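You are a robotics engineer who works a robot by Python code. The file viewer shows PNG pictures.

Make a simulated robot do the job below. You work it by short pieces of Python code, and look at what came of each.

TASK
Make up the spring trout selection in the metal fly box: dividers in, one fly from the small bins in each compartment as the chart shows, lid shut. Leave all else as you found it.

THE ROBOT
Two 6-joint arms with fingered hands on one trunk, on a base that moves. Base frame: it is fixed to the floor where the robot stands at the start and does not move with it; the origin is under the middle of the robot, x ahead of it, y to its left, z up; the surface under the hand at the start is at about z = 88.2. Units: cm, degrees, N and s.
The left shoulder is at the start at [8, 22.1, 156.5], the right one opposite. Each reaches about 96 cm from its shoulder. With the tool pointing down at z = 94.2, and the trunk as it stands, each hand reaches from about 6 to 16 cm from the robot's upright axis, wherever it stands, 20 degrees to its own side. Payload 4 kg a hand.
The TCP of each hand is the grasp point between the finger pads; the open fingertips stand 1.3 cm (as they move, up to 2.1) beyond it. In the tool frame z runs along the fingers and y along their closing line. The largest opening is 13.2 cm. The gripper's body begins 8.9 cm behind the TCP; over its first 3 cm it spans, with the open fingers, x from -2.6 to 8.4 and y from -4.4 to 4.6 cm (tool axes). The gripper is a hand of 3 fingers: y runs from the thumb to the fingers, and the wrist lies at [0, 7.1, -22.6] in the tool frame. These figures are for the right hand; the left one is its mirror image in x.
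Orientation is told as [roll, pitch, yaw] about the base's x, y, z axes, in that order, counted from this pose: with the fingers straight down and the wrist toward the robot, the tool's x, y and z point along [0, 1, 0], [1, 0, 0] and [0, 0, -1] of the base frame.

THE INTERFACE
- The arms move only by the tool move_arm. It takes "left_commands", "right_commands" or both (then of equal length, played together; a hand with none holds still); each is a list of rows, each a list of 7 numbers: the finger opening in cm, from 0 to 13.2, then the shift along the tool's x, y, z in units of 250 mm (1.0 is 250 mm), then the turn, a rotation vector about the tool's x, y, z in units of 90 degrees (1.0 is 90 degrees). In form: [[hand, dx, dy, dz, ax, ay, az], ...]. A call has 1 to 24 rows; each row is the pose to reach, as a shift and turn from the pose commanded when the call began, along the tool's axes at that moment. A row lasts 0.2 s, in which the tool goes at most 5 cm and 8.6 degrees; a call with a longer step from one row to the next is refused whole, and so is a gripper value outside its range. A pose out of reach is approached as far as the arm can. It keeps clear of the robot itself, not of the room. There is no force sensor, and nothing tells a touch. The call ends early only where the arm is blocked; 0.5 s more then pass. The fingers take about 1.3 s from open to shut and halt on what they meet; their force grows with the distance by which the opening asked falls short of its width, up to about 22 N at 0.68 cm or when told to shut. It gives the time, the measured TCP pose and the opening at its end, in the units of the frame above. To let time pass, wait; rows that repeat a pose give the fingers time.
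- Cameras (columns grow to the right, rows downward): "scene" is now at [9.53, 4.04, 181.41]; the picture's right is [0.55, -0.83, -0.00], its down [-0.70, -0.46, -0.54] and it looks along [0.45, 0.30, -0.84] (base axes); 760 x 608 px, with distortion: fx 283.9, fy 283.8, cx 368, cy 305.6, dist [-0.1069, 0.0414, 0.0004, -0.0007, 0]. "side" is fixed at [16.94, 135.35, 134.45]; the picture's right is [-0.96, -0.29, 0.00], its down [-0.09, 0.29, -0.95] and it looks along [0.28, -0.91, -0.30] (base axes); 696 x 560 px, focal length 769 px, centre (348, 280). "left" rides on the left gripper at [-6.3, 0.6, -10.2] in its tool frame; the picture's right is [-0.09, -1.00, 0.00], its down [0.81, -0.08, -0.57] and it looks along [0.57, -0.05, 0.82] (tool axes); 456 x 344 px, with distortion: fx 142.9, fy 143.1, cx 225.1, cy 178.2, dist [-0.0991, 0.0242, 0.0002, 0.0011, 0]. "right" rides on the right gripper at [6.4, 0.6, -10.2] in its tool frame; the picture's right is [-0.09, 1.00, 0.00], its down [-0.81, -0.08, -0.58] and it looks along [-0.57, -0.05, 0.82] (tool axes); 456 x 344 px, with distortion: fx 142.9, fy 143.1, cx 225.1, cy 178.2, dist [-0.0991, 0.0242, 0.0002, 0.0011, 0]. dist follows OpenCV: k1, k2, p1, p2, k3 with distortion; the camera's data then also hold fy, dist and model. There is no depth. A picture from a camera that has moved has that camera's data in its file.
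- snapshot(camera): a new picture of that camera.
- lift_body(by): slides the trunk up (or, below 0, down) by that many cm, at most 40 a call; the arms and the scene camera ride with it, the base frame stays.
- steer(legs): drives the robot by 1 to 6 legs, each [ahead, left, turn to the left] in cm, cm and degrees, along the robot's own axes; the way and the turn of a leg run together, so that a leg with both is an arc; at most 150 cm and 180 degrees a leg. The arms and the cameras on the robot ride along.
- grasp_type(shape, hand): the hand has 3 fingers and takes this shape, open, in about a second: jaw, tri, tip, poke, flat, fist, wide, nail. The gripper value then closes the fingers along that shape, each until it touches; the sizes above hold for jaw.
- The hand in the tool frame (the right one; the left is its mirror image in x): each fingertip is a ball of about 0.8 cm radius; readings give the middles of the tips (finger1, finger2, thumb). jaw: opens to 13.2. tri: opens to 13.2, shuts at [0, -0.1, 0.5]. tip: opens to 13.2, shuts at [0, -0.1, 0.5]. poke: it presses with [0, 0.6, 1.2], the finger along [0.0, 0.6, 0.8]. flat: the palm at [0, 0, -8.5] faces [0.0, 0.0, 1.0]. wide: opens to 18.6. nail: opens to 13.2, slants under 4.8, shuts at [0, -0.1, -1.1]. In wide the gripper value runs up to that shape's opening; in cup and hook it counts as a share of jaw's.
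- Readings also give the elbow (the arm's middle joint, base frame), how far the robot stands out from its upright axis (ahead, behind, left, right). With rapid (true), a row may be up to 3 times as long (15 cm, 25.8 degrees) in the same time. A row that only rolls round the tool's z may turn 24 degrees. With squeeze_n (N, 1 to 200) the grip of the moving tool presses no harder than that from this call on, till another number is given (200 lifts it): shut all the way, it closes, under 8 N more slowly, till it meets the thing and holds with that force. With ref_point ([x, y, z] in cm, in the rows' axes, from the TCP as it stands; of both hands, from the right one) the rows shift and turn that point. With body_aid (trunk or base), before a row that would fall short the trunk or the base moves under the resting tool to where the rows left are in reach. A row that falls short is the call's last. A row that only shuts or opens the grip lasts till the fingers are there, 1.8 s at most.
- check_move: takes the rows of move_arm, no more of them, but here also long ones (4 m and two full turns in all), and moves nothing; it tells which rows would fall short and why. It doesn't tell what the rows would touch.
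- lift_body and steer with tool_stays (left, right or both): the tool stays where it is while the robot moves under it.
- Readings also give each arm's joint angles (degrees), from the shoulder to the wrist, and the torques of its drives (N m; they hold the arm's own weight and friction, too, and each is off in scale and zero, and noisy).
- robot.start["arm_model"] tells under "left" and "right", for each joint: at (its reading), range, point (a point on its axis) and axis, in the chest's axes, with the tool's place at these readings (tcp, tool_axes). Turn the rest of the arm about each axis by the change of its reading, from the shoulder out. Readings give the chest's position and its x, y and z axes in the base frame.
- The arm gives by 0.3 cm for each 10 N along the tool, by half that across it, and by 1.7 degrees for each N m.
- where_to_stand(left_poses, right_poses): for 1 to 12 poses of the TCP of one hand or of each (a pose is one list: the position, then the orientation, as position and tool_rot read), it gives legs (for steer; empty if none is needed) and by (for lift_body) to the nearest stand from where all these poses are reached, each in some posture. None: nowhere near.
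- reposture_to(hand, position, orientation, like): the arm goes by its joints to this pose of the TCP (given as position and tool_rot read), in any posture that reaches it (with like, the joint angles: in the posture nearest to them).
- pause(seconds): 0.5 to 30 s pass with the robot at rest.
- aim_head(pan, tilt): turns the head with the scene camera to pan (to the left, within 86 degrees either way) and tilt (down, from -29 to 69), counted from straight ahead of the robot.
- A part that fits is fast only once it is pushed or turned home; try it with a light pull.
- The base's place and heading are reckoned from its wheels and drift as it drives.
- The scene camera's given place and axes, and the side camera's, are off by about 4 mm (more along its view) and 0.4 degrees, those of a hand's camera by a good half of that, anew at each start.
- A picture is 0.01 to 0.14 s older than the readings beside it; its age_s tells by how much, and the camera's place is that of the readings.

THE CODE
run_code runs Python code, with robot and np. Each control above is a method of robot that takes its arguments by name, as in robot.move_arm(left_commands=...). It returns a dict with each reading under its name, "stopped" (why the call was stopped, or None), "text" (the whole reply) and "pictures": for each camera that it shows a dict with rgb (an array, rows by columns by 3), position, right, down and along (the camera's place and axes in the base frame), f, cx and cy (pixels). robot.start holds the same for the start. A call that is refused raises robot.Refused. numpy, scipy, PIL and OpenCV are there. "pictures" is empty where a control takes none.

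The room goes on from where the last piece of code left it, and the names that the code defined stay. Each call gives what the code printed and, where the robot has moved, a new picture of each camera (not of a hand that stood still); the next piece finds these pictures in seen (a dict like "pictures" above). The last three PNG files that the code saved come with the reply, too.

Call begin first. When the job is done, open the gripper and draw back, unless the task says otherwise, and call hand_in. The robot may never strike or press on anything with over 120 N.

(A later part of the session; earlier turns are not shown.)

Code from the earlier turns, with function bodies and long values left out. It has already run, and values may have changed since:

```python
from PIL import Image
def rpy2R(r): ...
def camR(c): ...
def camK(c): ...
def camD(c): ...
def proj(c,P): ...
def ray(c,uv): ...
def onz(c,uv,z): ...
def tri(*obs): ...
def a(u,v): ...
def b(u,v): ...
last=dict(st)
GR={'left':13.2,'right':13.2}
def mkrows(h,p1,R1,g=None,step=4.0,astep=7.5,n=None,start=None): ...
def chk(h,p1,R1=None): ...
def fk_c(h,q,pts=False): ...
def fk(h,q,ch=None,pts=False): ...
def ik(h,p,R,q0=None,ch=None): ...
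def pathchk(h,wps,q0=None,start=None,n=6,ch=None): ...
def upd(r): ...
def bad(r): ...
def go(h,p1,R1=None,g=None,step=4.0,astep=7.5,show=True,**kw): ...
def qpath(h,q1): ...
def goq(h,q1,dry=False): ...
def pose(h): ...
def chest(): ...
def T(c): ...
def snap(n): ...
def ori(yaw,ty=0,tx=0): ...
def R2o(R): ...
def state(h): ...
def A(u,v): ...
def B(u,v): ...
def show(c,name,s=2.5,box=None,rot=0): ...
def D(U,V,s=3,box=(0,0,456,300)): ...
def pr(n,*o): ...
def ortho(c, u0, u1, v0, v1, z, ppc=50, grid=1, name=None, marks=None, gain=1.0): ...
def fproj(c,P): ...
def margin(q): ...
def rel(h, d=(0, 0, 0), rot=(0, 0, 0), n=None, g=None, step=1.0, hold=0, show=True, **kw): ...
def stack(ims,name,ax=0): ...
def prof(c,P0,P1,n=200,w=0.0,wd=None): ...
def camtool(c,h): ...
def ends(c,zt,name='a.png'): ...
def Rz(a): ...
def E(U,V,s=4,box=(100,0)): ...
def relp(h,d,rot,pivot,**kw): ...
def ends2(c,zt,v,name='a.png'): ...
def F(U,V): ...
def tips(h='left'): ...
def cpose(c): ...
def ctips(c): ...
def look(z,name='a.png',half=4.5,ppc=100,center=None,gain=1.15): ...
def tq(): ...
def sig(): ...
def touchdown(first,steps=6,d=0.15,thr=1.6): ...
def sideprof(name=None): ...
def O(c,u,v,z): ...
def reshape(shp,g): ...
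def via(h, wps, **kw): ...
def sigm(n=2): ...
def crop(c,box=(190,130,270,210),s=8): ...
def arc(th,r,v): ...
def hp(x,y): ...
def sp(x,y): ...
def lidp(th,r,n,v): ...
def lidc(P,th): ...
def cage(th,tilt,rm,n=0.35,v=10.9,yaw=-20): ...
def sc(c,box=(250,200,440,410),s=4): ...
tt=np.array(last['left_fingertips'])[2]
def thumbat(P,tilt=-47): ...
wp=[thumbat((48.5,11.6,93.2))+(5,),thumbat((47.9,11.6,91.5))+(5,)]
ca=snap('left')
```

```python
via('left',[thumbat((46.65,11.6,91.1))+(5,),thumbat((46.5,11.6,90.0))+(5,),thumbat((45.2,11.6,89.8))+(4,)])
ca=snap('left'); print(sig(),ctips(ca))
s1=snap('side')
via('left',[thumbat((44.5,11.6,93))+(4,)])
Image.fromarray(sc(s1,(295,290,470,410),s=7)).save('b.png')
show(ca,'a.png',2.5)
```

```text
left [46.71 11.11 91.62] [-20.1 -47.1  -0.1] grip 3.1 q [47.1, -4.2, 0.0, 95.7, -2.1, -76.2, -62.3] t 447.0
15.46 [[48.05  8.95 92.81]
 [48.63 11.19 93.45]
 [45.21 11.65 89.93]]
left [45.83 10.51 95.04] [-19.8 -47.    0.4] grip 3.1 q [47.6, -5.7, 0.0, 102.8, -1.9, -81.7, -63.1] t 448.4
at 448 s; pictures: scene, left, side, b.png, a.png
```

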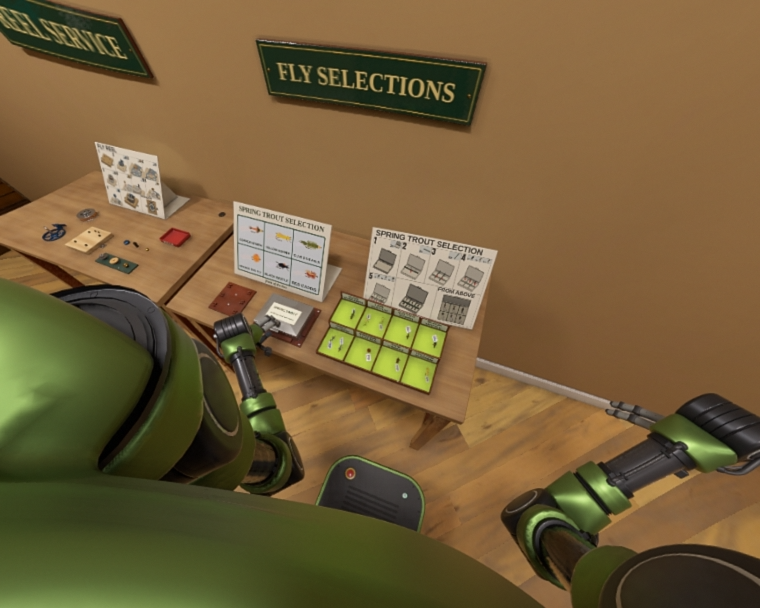

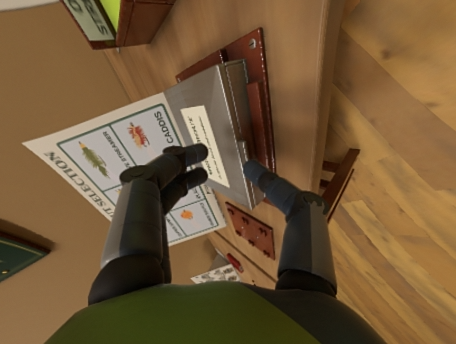

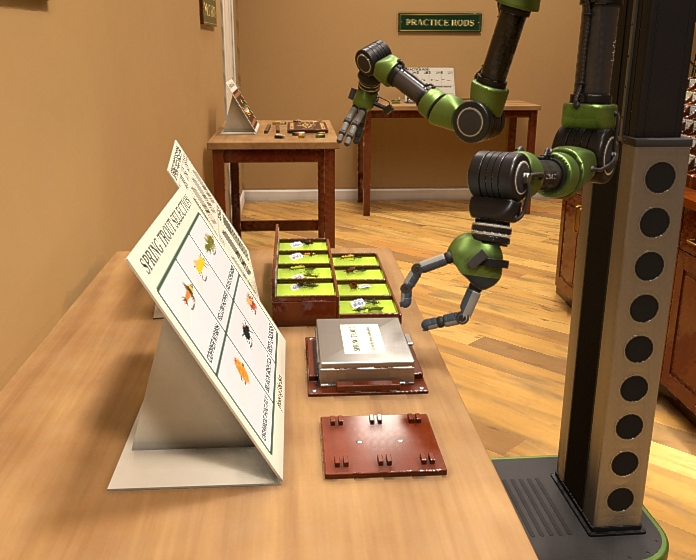

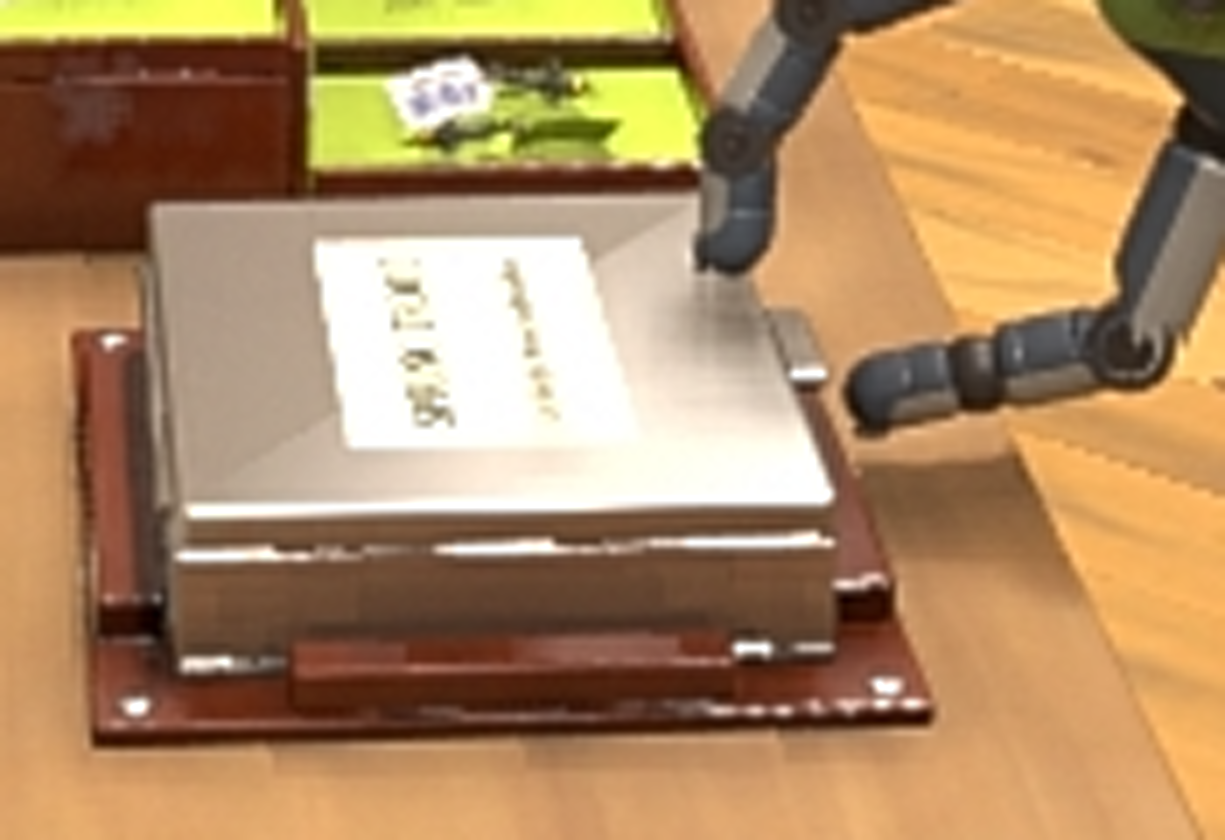

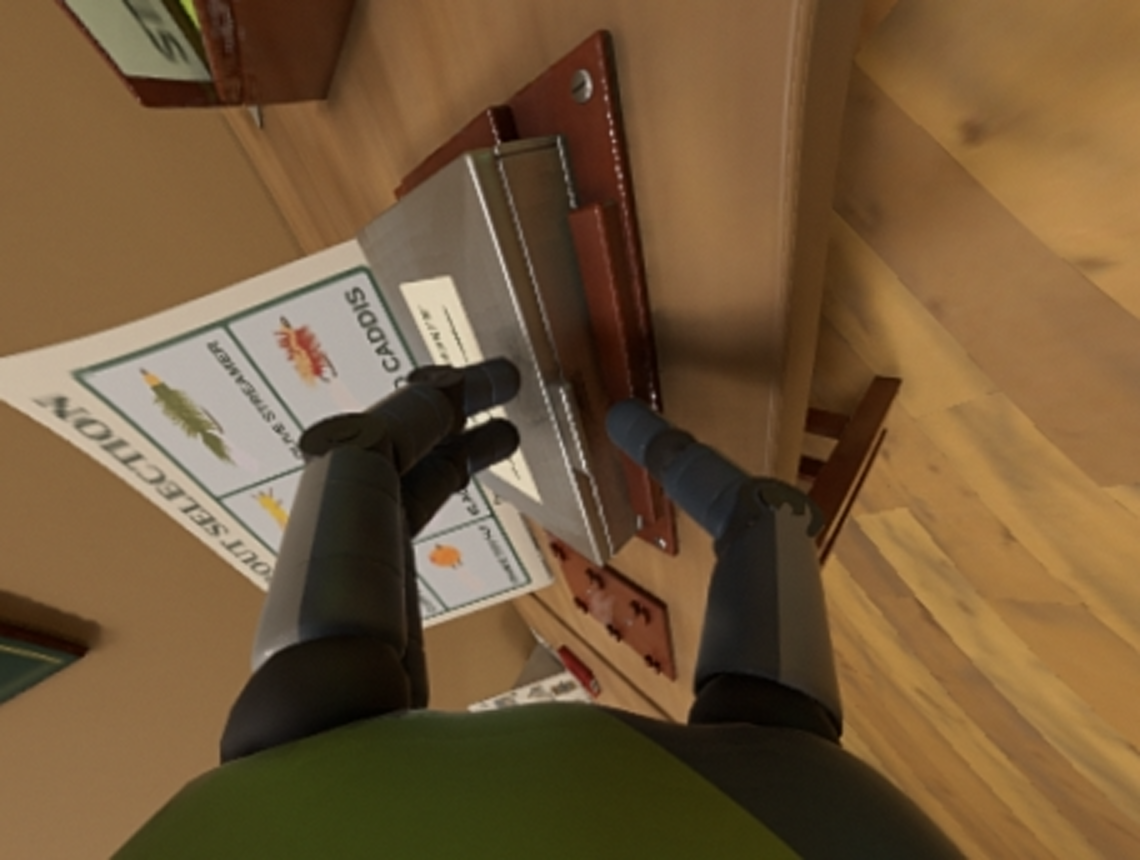

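```python
s_before=snap('side')
wp=[((46,11,98),ori(-25,-42),3),((49,11.7,97),ori(-80,-5),10),((49.8,11.7,94.5),ori(-90,0,-3.5),4)]
pathchk('left',[w[:2] for w in wp])
via('left',wp)
rel('left',g=0.3,n=1,hold=1,show=False,squeeze_n=20)
rel('left',(0,0,-1.3),step=0.4,hold=1,show=False); s0=sig(); print(s0,pose('left')[0])
for k in range(9):
    rel('left',(0,0,-0.2),n=1,hold=1,show=False); print(round(sig()-s0,2),pose('left')[0])
    if sig()<s0-9: break
s_press=snap('side')
rel('left',(0,0,5),step=1,hold=1)
s_after=snap('side')
Image.fromarray(np.vstack([sc(c,(305,345,430,392),s=9) for c in (s_before,s_press,s_after)])).save('b.png')
```

```text
[46. 11. 98.] [-25. -42.   0.] err 0.0 q [ 45.  -3.   0. 106.  -8. -89. -66.] j5 range -89.0 -83.0
[49.  11.7 97. ] [-80.  -5.  -0.] err 0.0 q [  30.    9.    0.   93.  -35.  -83. -111.] j5 range -89.0 -83.0
[49.8 11.7 94.5] [-90.   0.  -3.] err 0.0 q [  30.   12.    0.   85.  -31.  -78. -120.] j5 range -82.0 -78.0
left [49.79 11.89 94.49] [-89.8  -0.   -3.4] grip 3.09 q [30.8, 11.4, 0.0, 86.5, -31.2, -78.5, -120.4] t 452.2
19.68 [49.67 11.9  93.17]
0.83 [49.68 11.7  92.94]
-0.34 [49.86 11.84 92.82]
-3.46 [49.88 11.84 92.8 ]
-7.17 [49.87 11.89 92.77]
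-9.3 [49.74 11.85 92.77]
left [49.68 11.79 97.25] [-89.7  -0.1  -3.5] grip 0.48 q [30.8, 11.5, 0.0, 90.8, -30.8, -82.2, -122.7] t 459.6
at 460 s; pictures: scene, left, side, b.png
```

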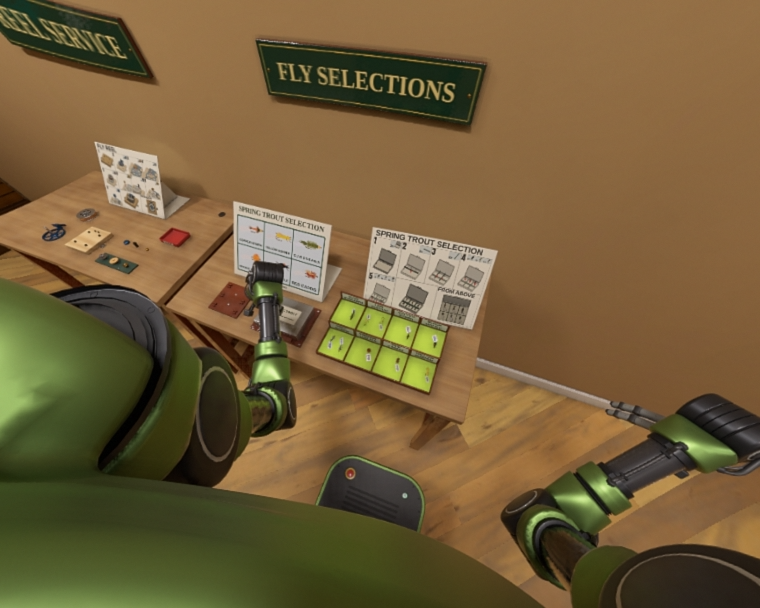

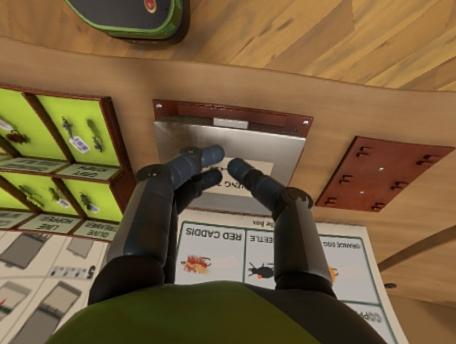

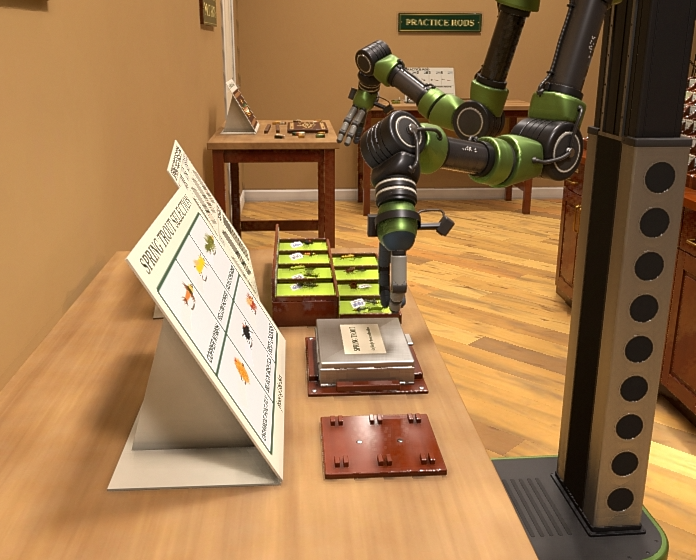

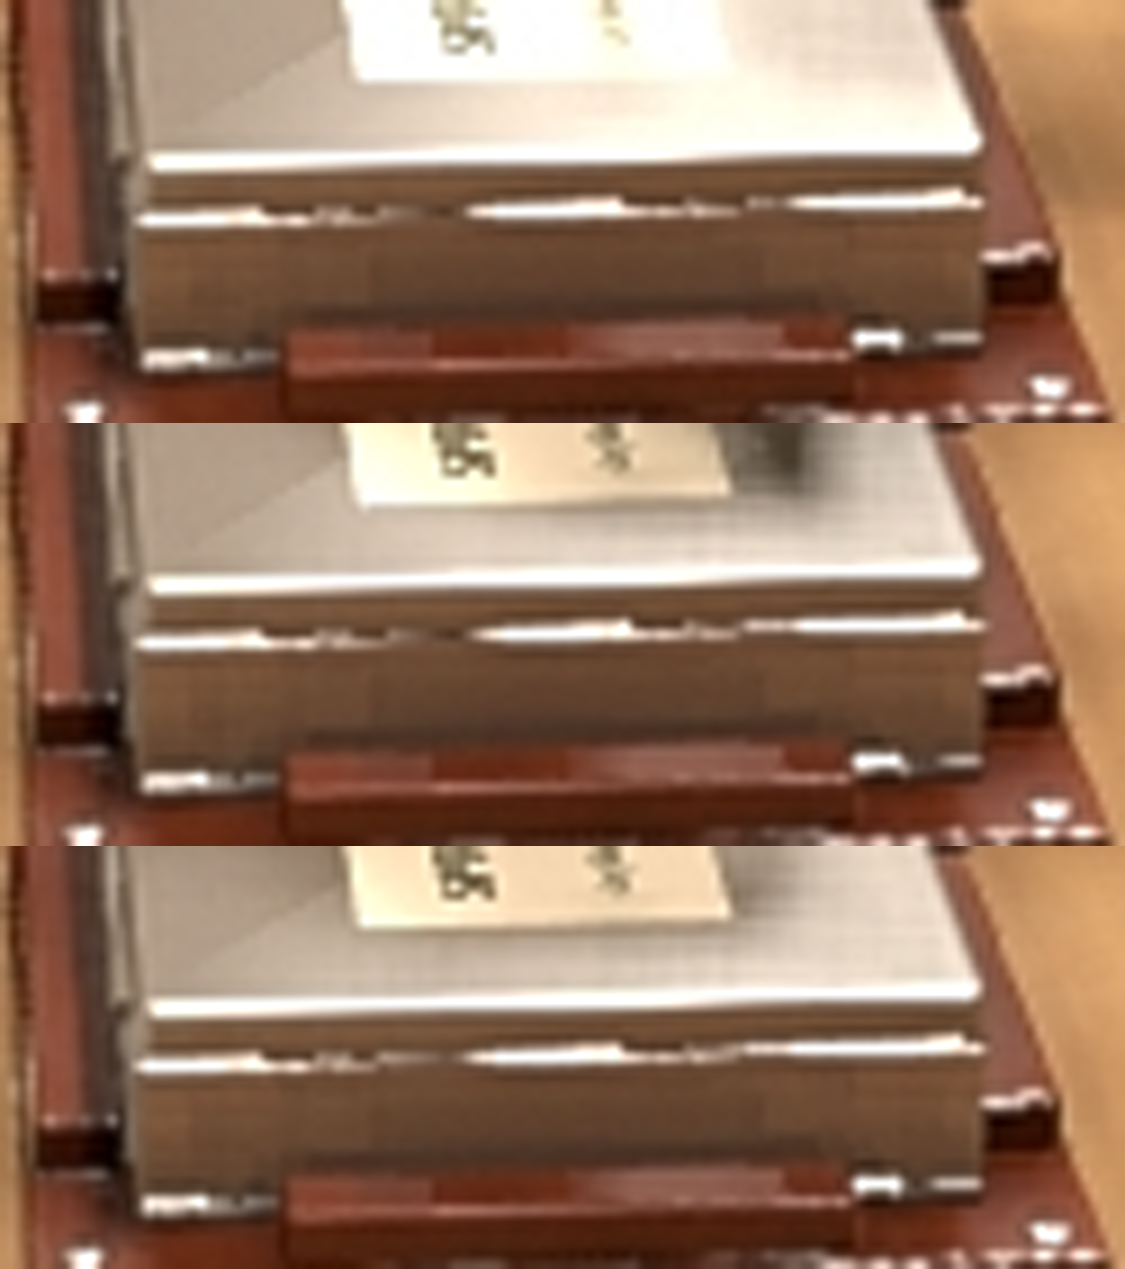

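```python
wp=[((47,12,104),ori(-90,-10),3),((38,14,108),ori(-90,-20),5)]
pathchk('left',[w[:2] for w in wp])
via('left',wp)
upd(robot.grasp_type(shape='jaw',hand='left')); GR['left']=13.2
upd(robot.pause(seconds=2))
se=snap('side'); sce=snap('scene')
st=robot.start['pictures']['side']
Image.fromarray(np.hstack([sc(st,(100,130,470,500),2.2),sc(se,(100,130,470,500),2.2)])).save('a.png')
Image.fromarray(np.hstack([sc(st,(265,220,410,330),6),sc(se,(265,220,410,330),6)])).save('b.png')
show(sce,'c.png',4,(195,185,510,410))
state('left'); state('right')
```

```text
[ 47.  12. 104.] [-90. -10.   0.] err 0.0 q [  34.    5.    0.  109.  -27.  -83. -126.] j5 range -83.0 -83.0
[ 38.  14. 108.] [-90. -20.  -0.] err 0.0 q [  50.   -5.    0.  126.  -12.  -78. -136.] j5 range -82.0 -78.0
left [ 38.16  14.03 107.96] [-90.2 -19.9  -0.1] grip 0.48 q [50.9, -5.4, 0.0, 126.3, -11.2, -78.3, -136.7] t 461.8
left [ 38.16  14.04 107.95] [-90.2 -19.8   0. ] grip 13.13 q [50.9, -5.4, 0.0, 126.4, -11.2, -78.3, -136.7] t 464.7
right [ 48.11 -94.84 108.05] [ 70.7 -19.9  -0.3] grip 13.17 q [41.2, 8.4, 0.0, 112.4, -25.1, -91.5, -111.5] t 464.7
at 465 s; pictures: scene, left, side, a.png, b.png, c.png
```

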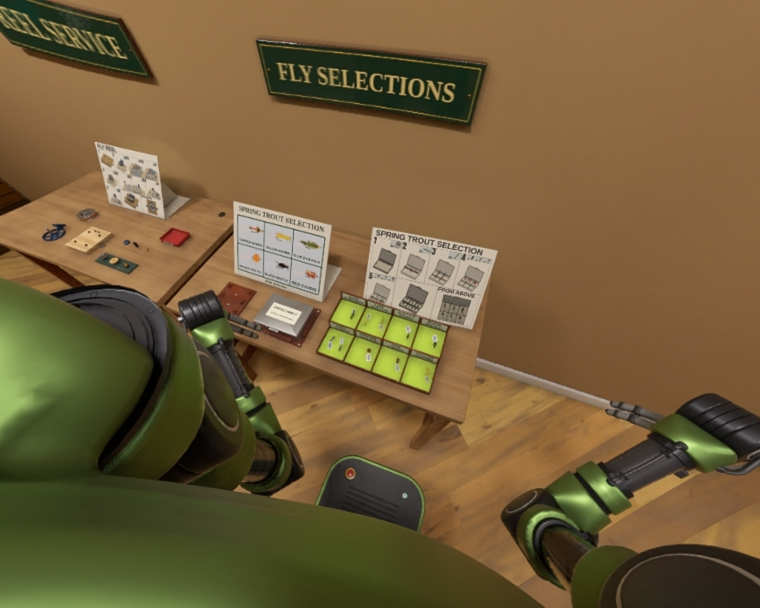

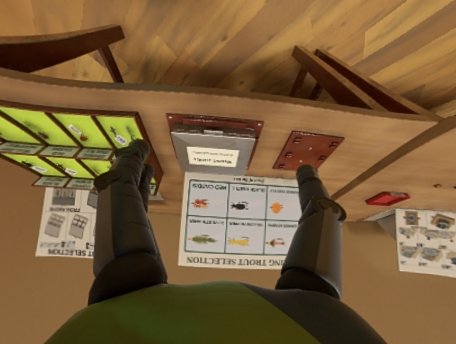

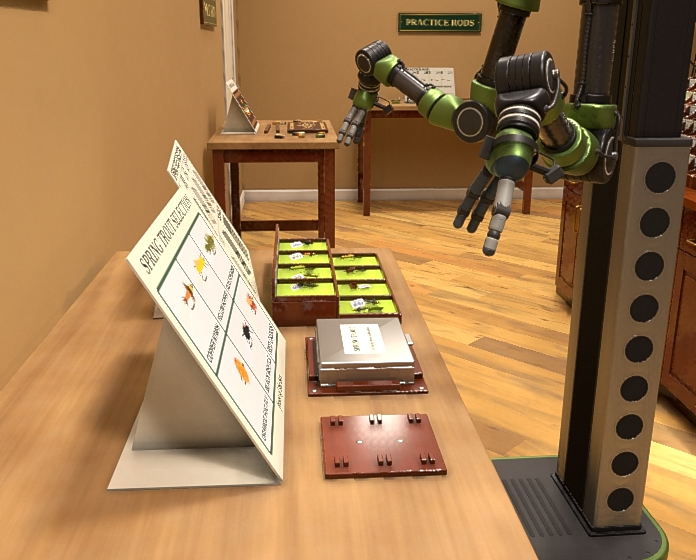

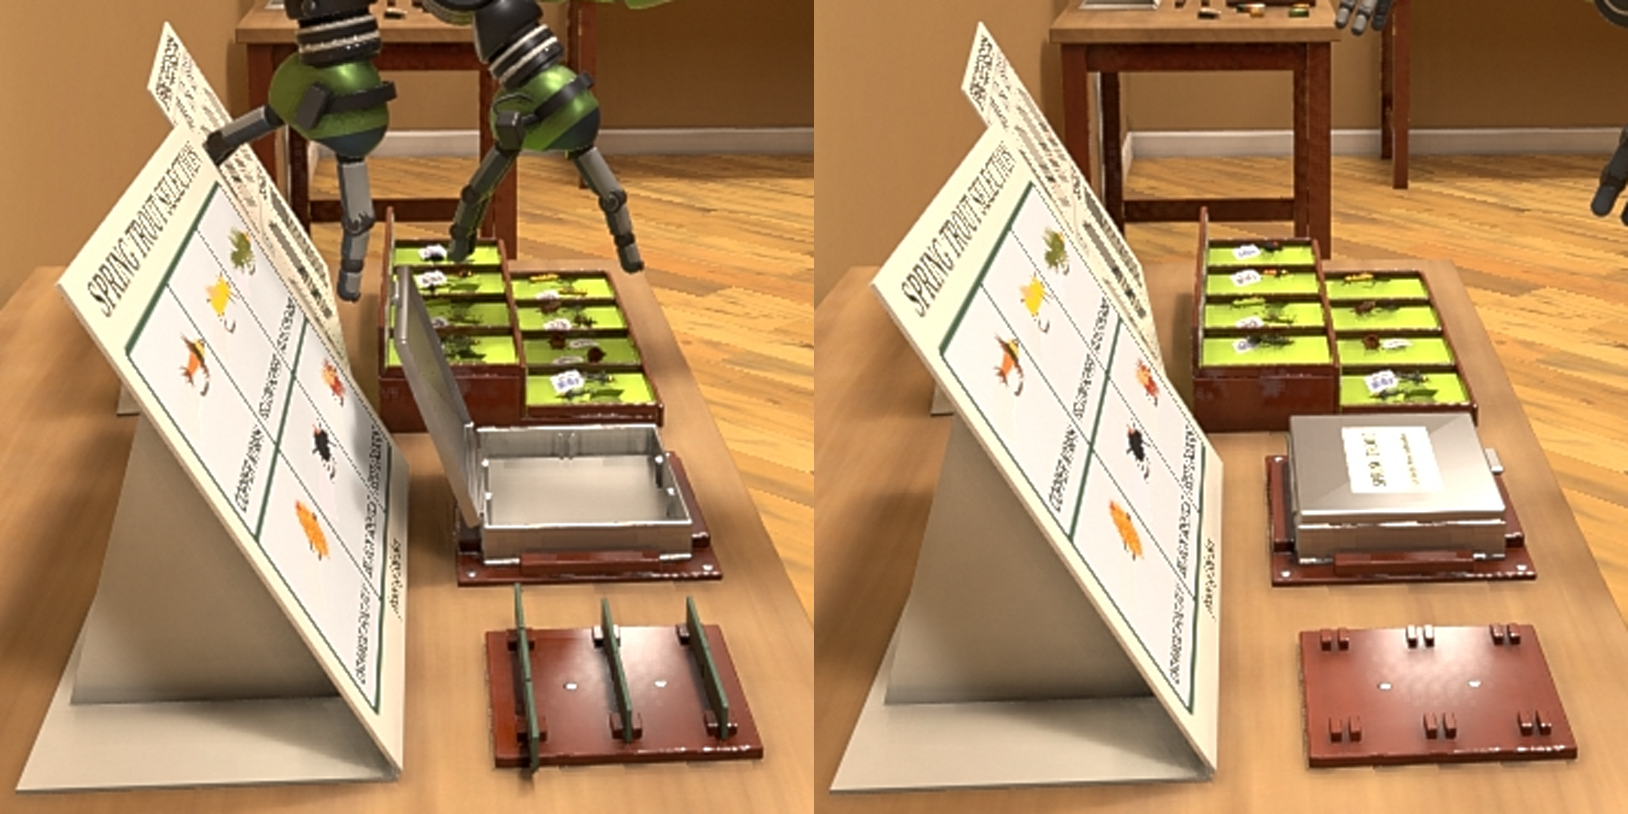

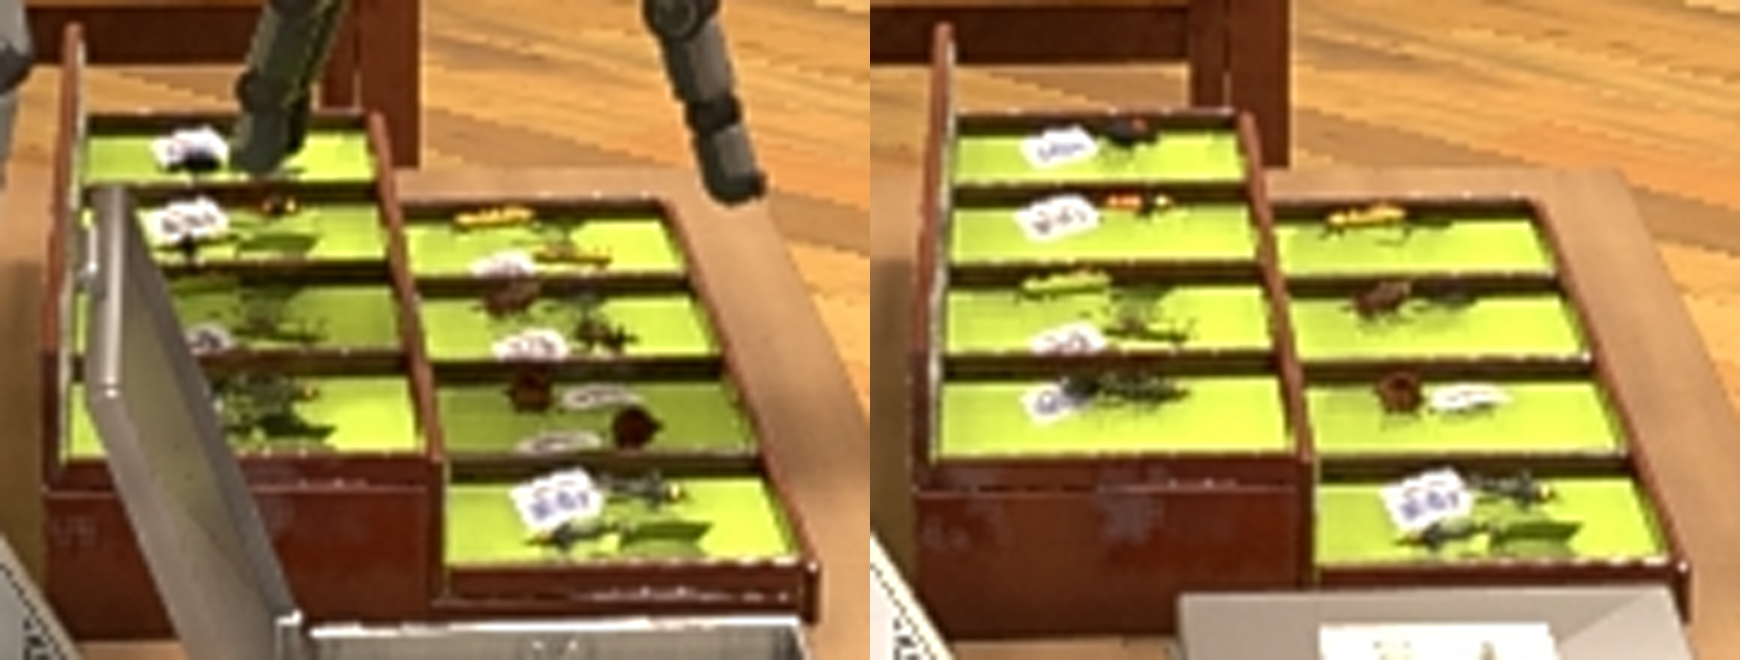

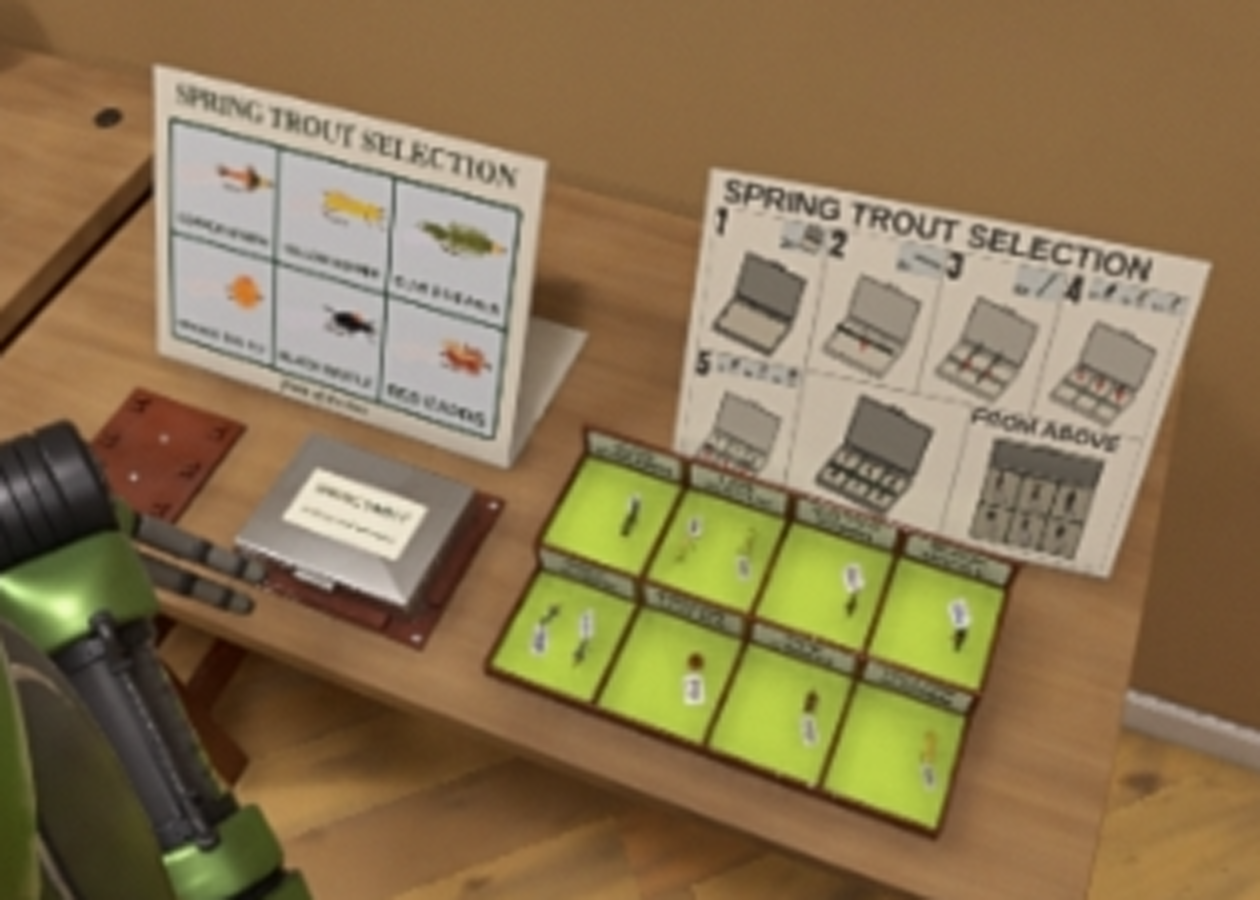

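Request:
hand_in()

```text
Handed in.
```

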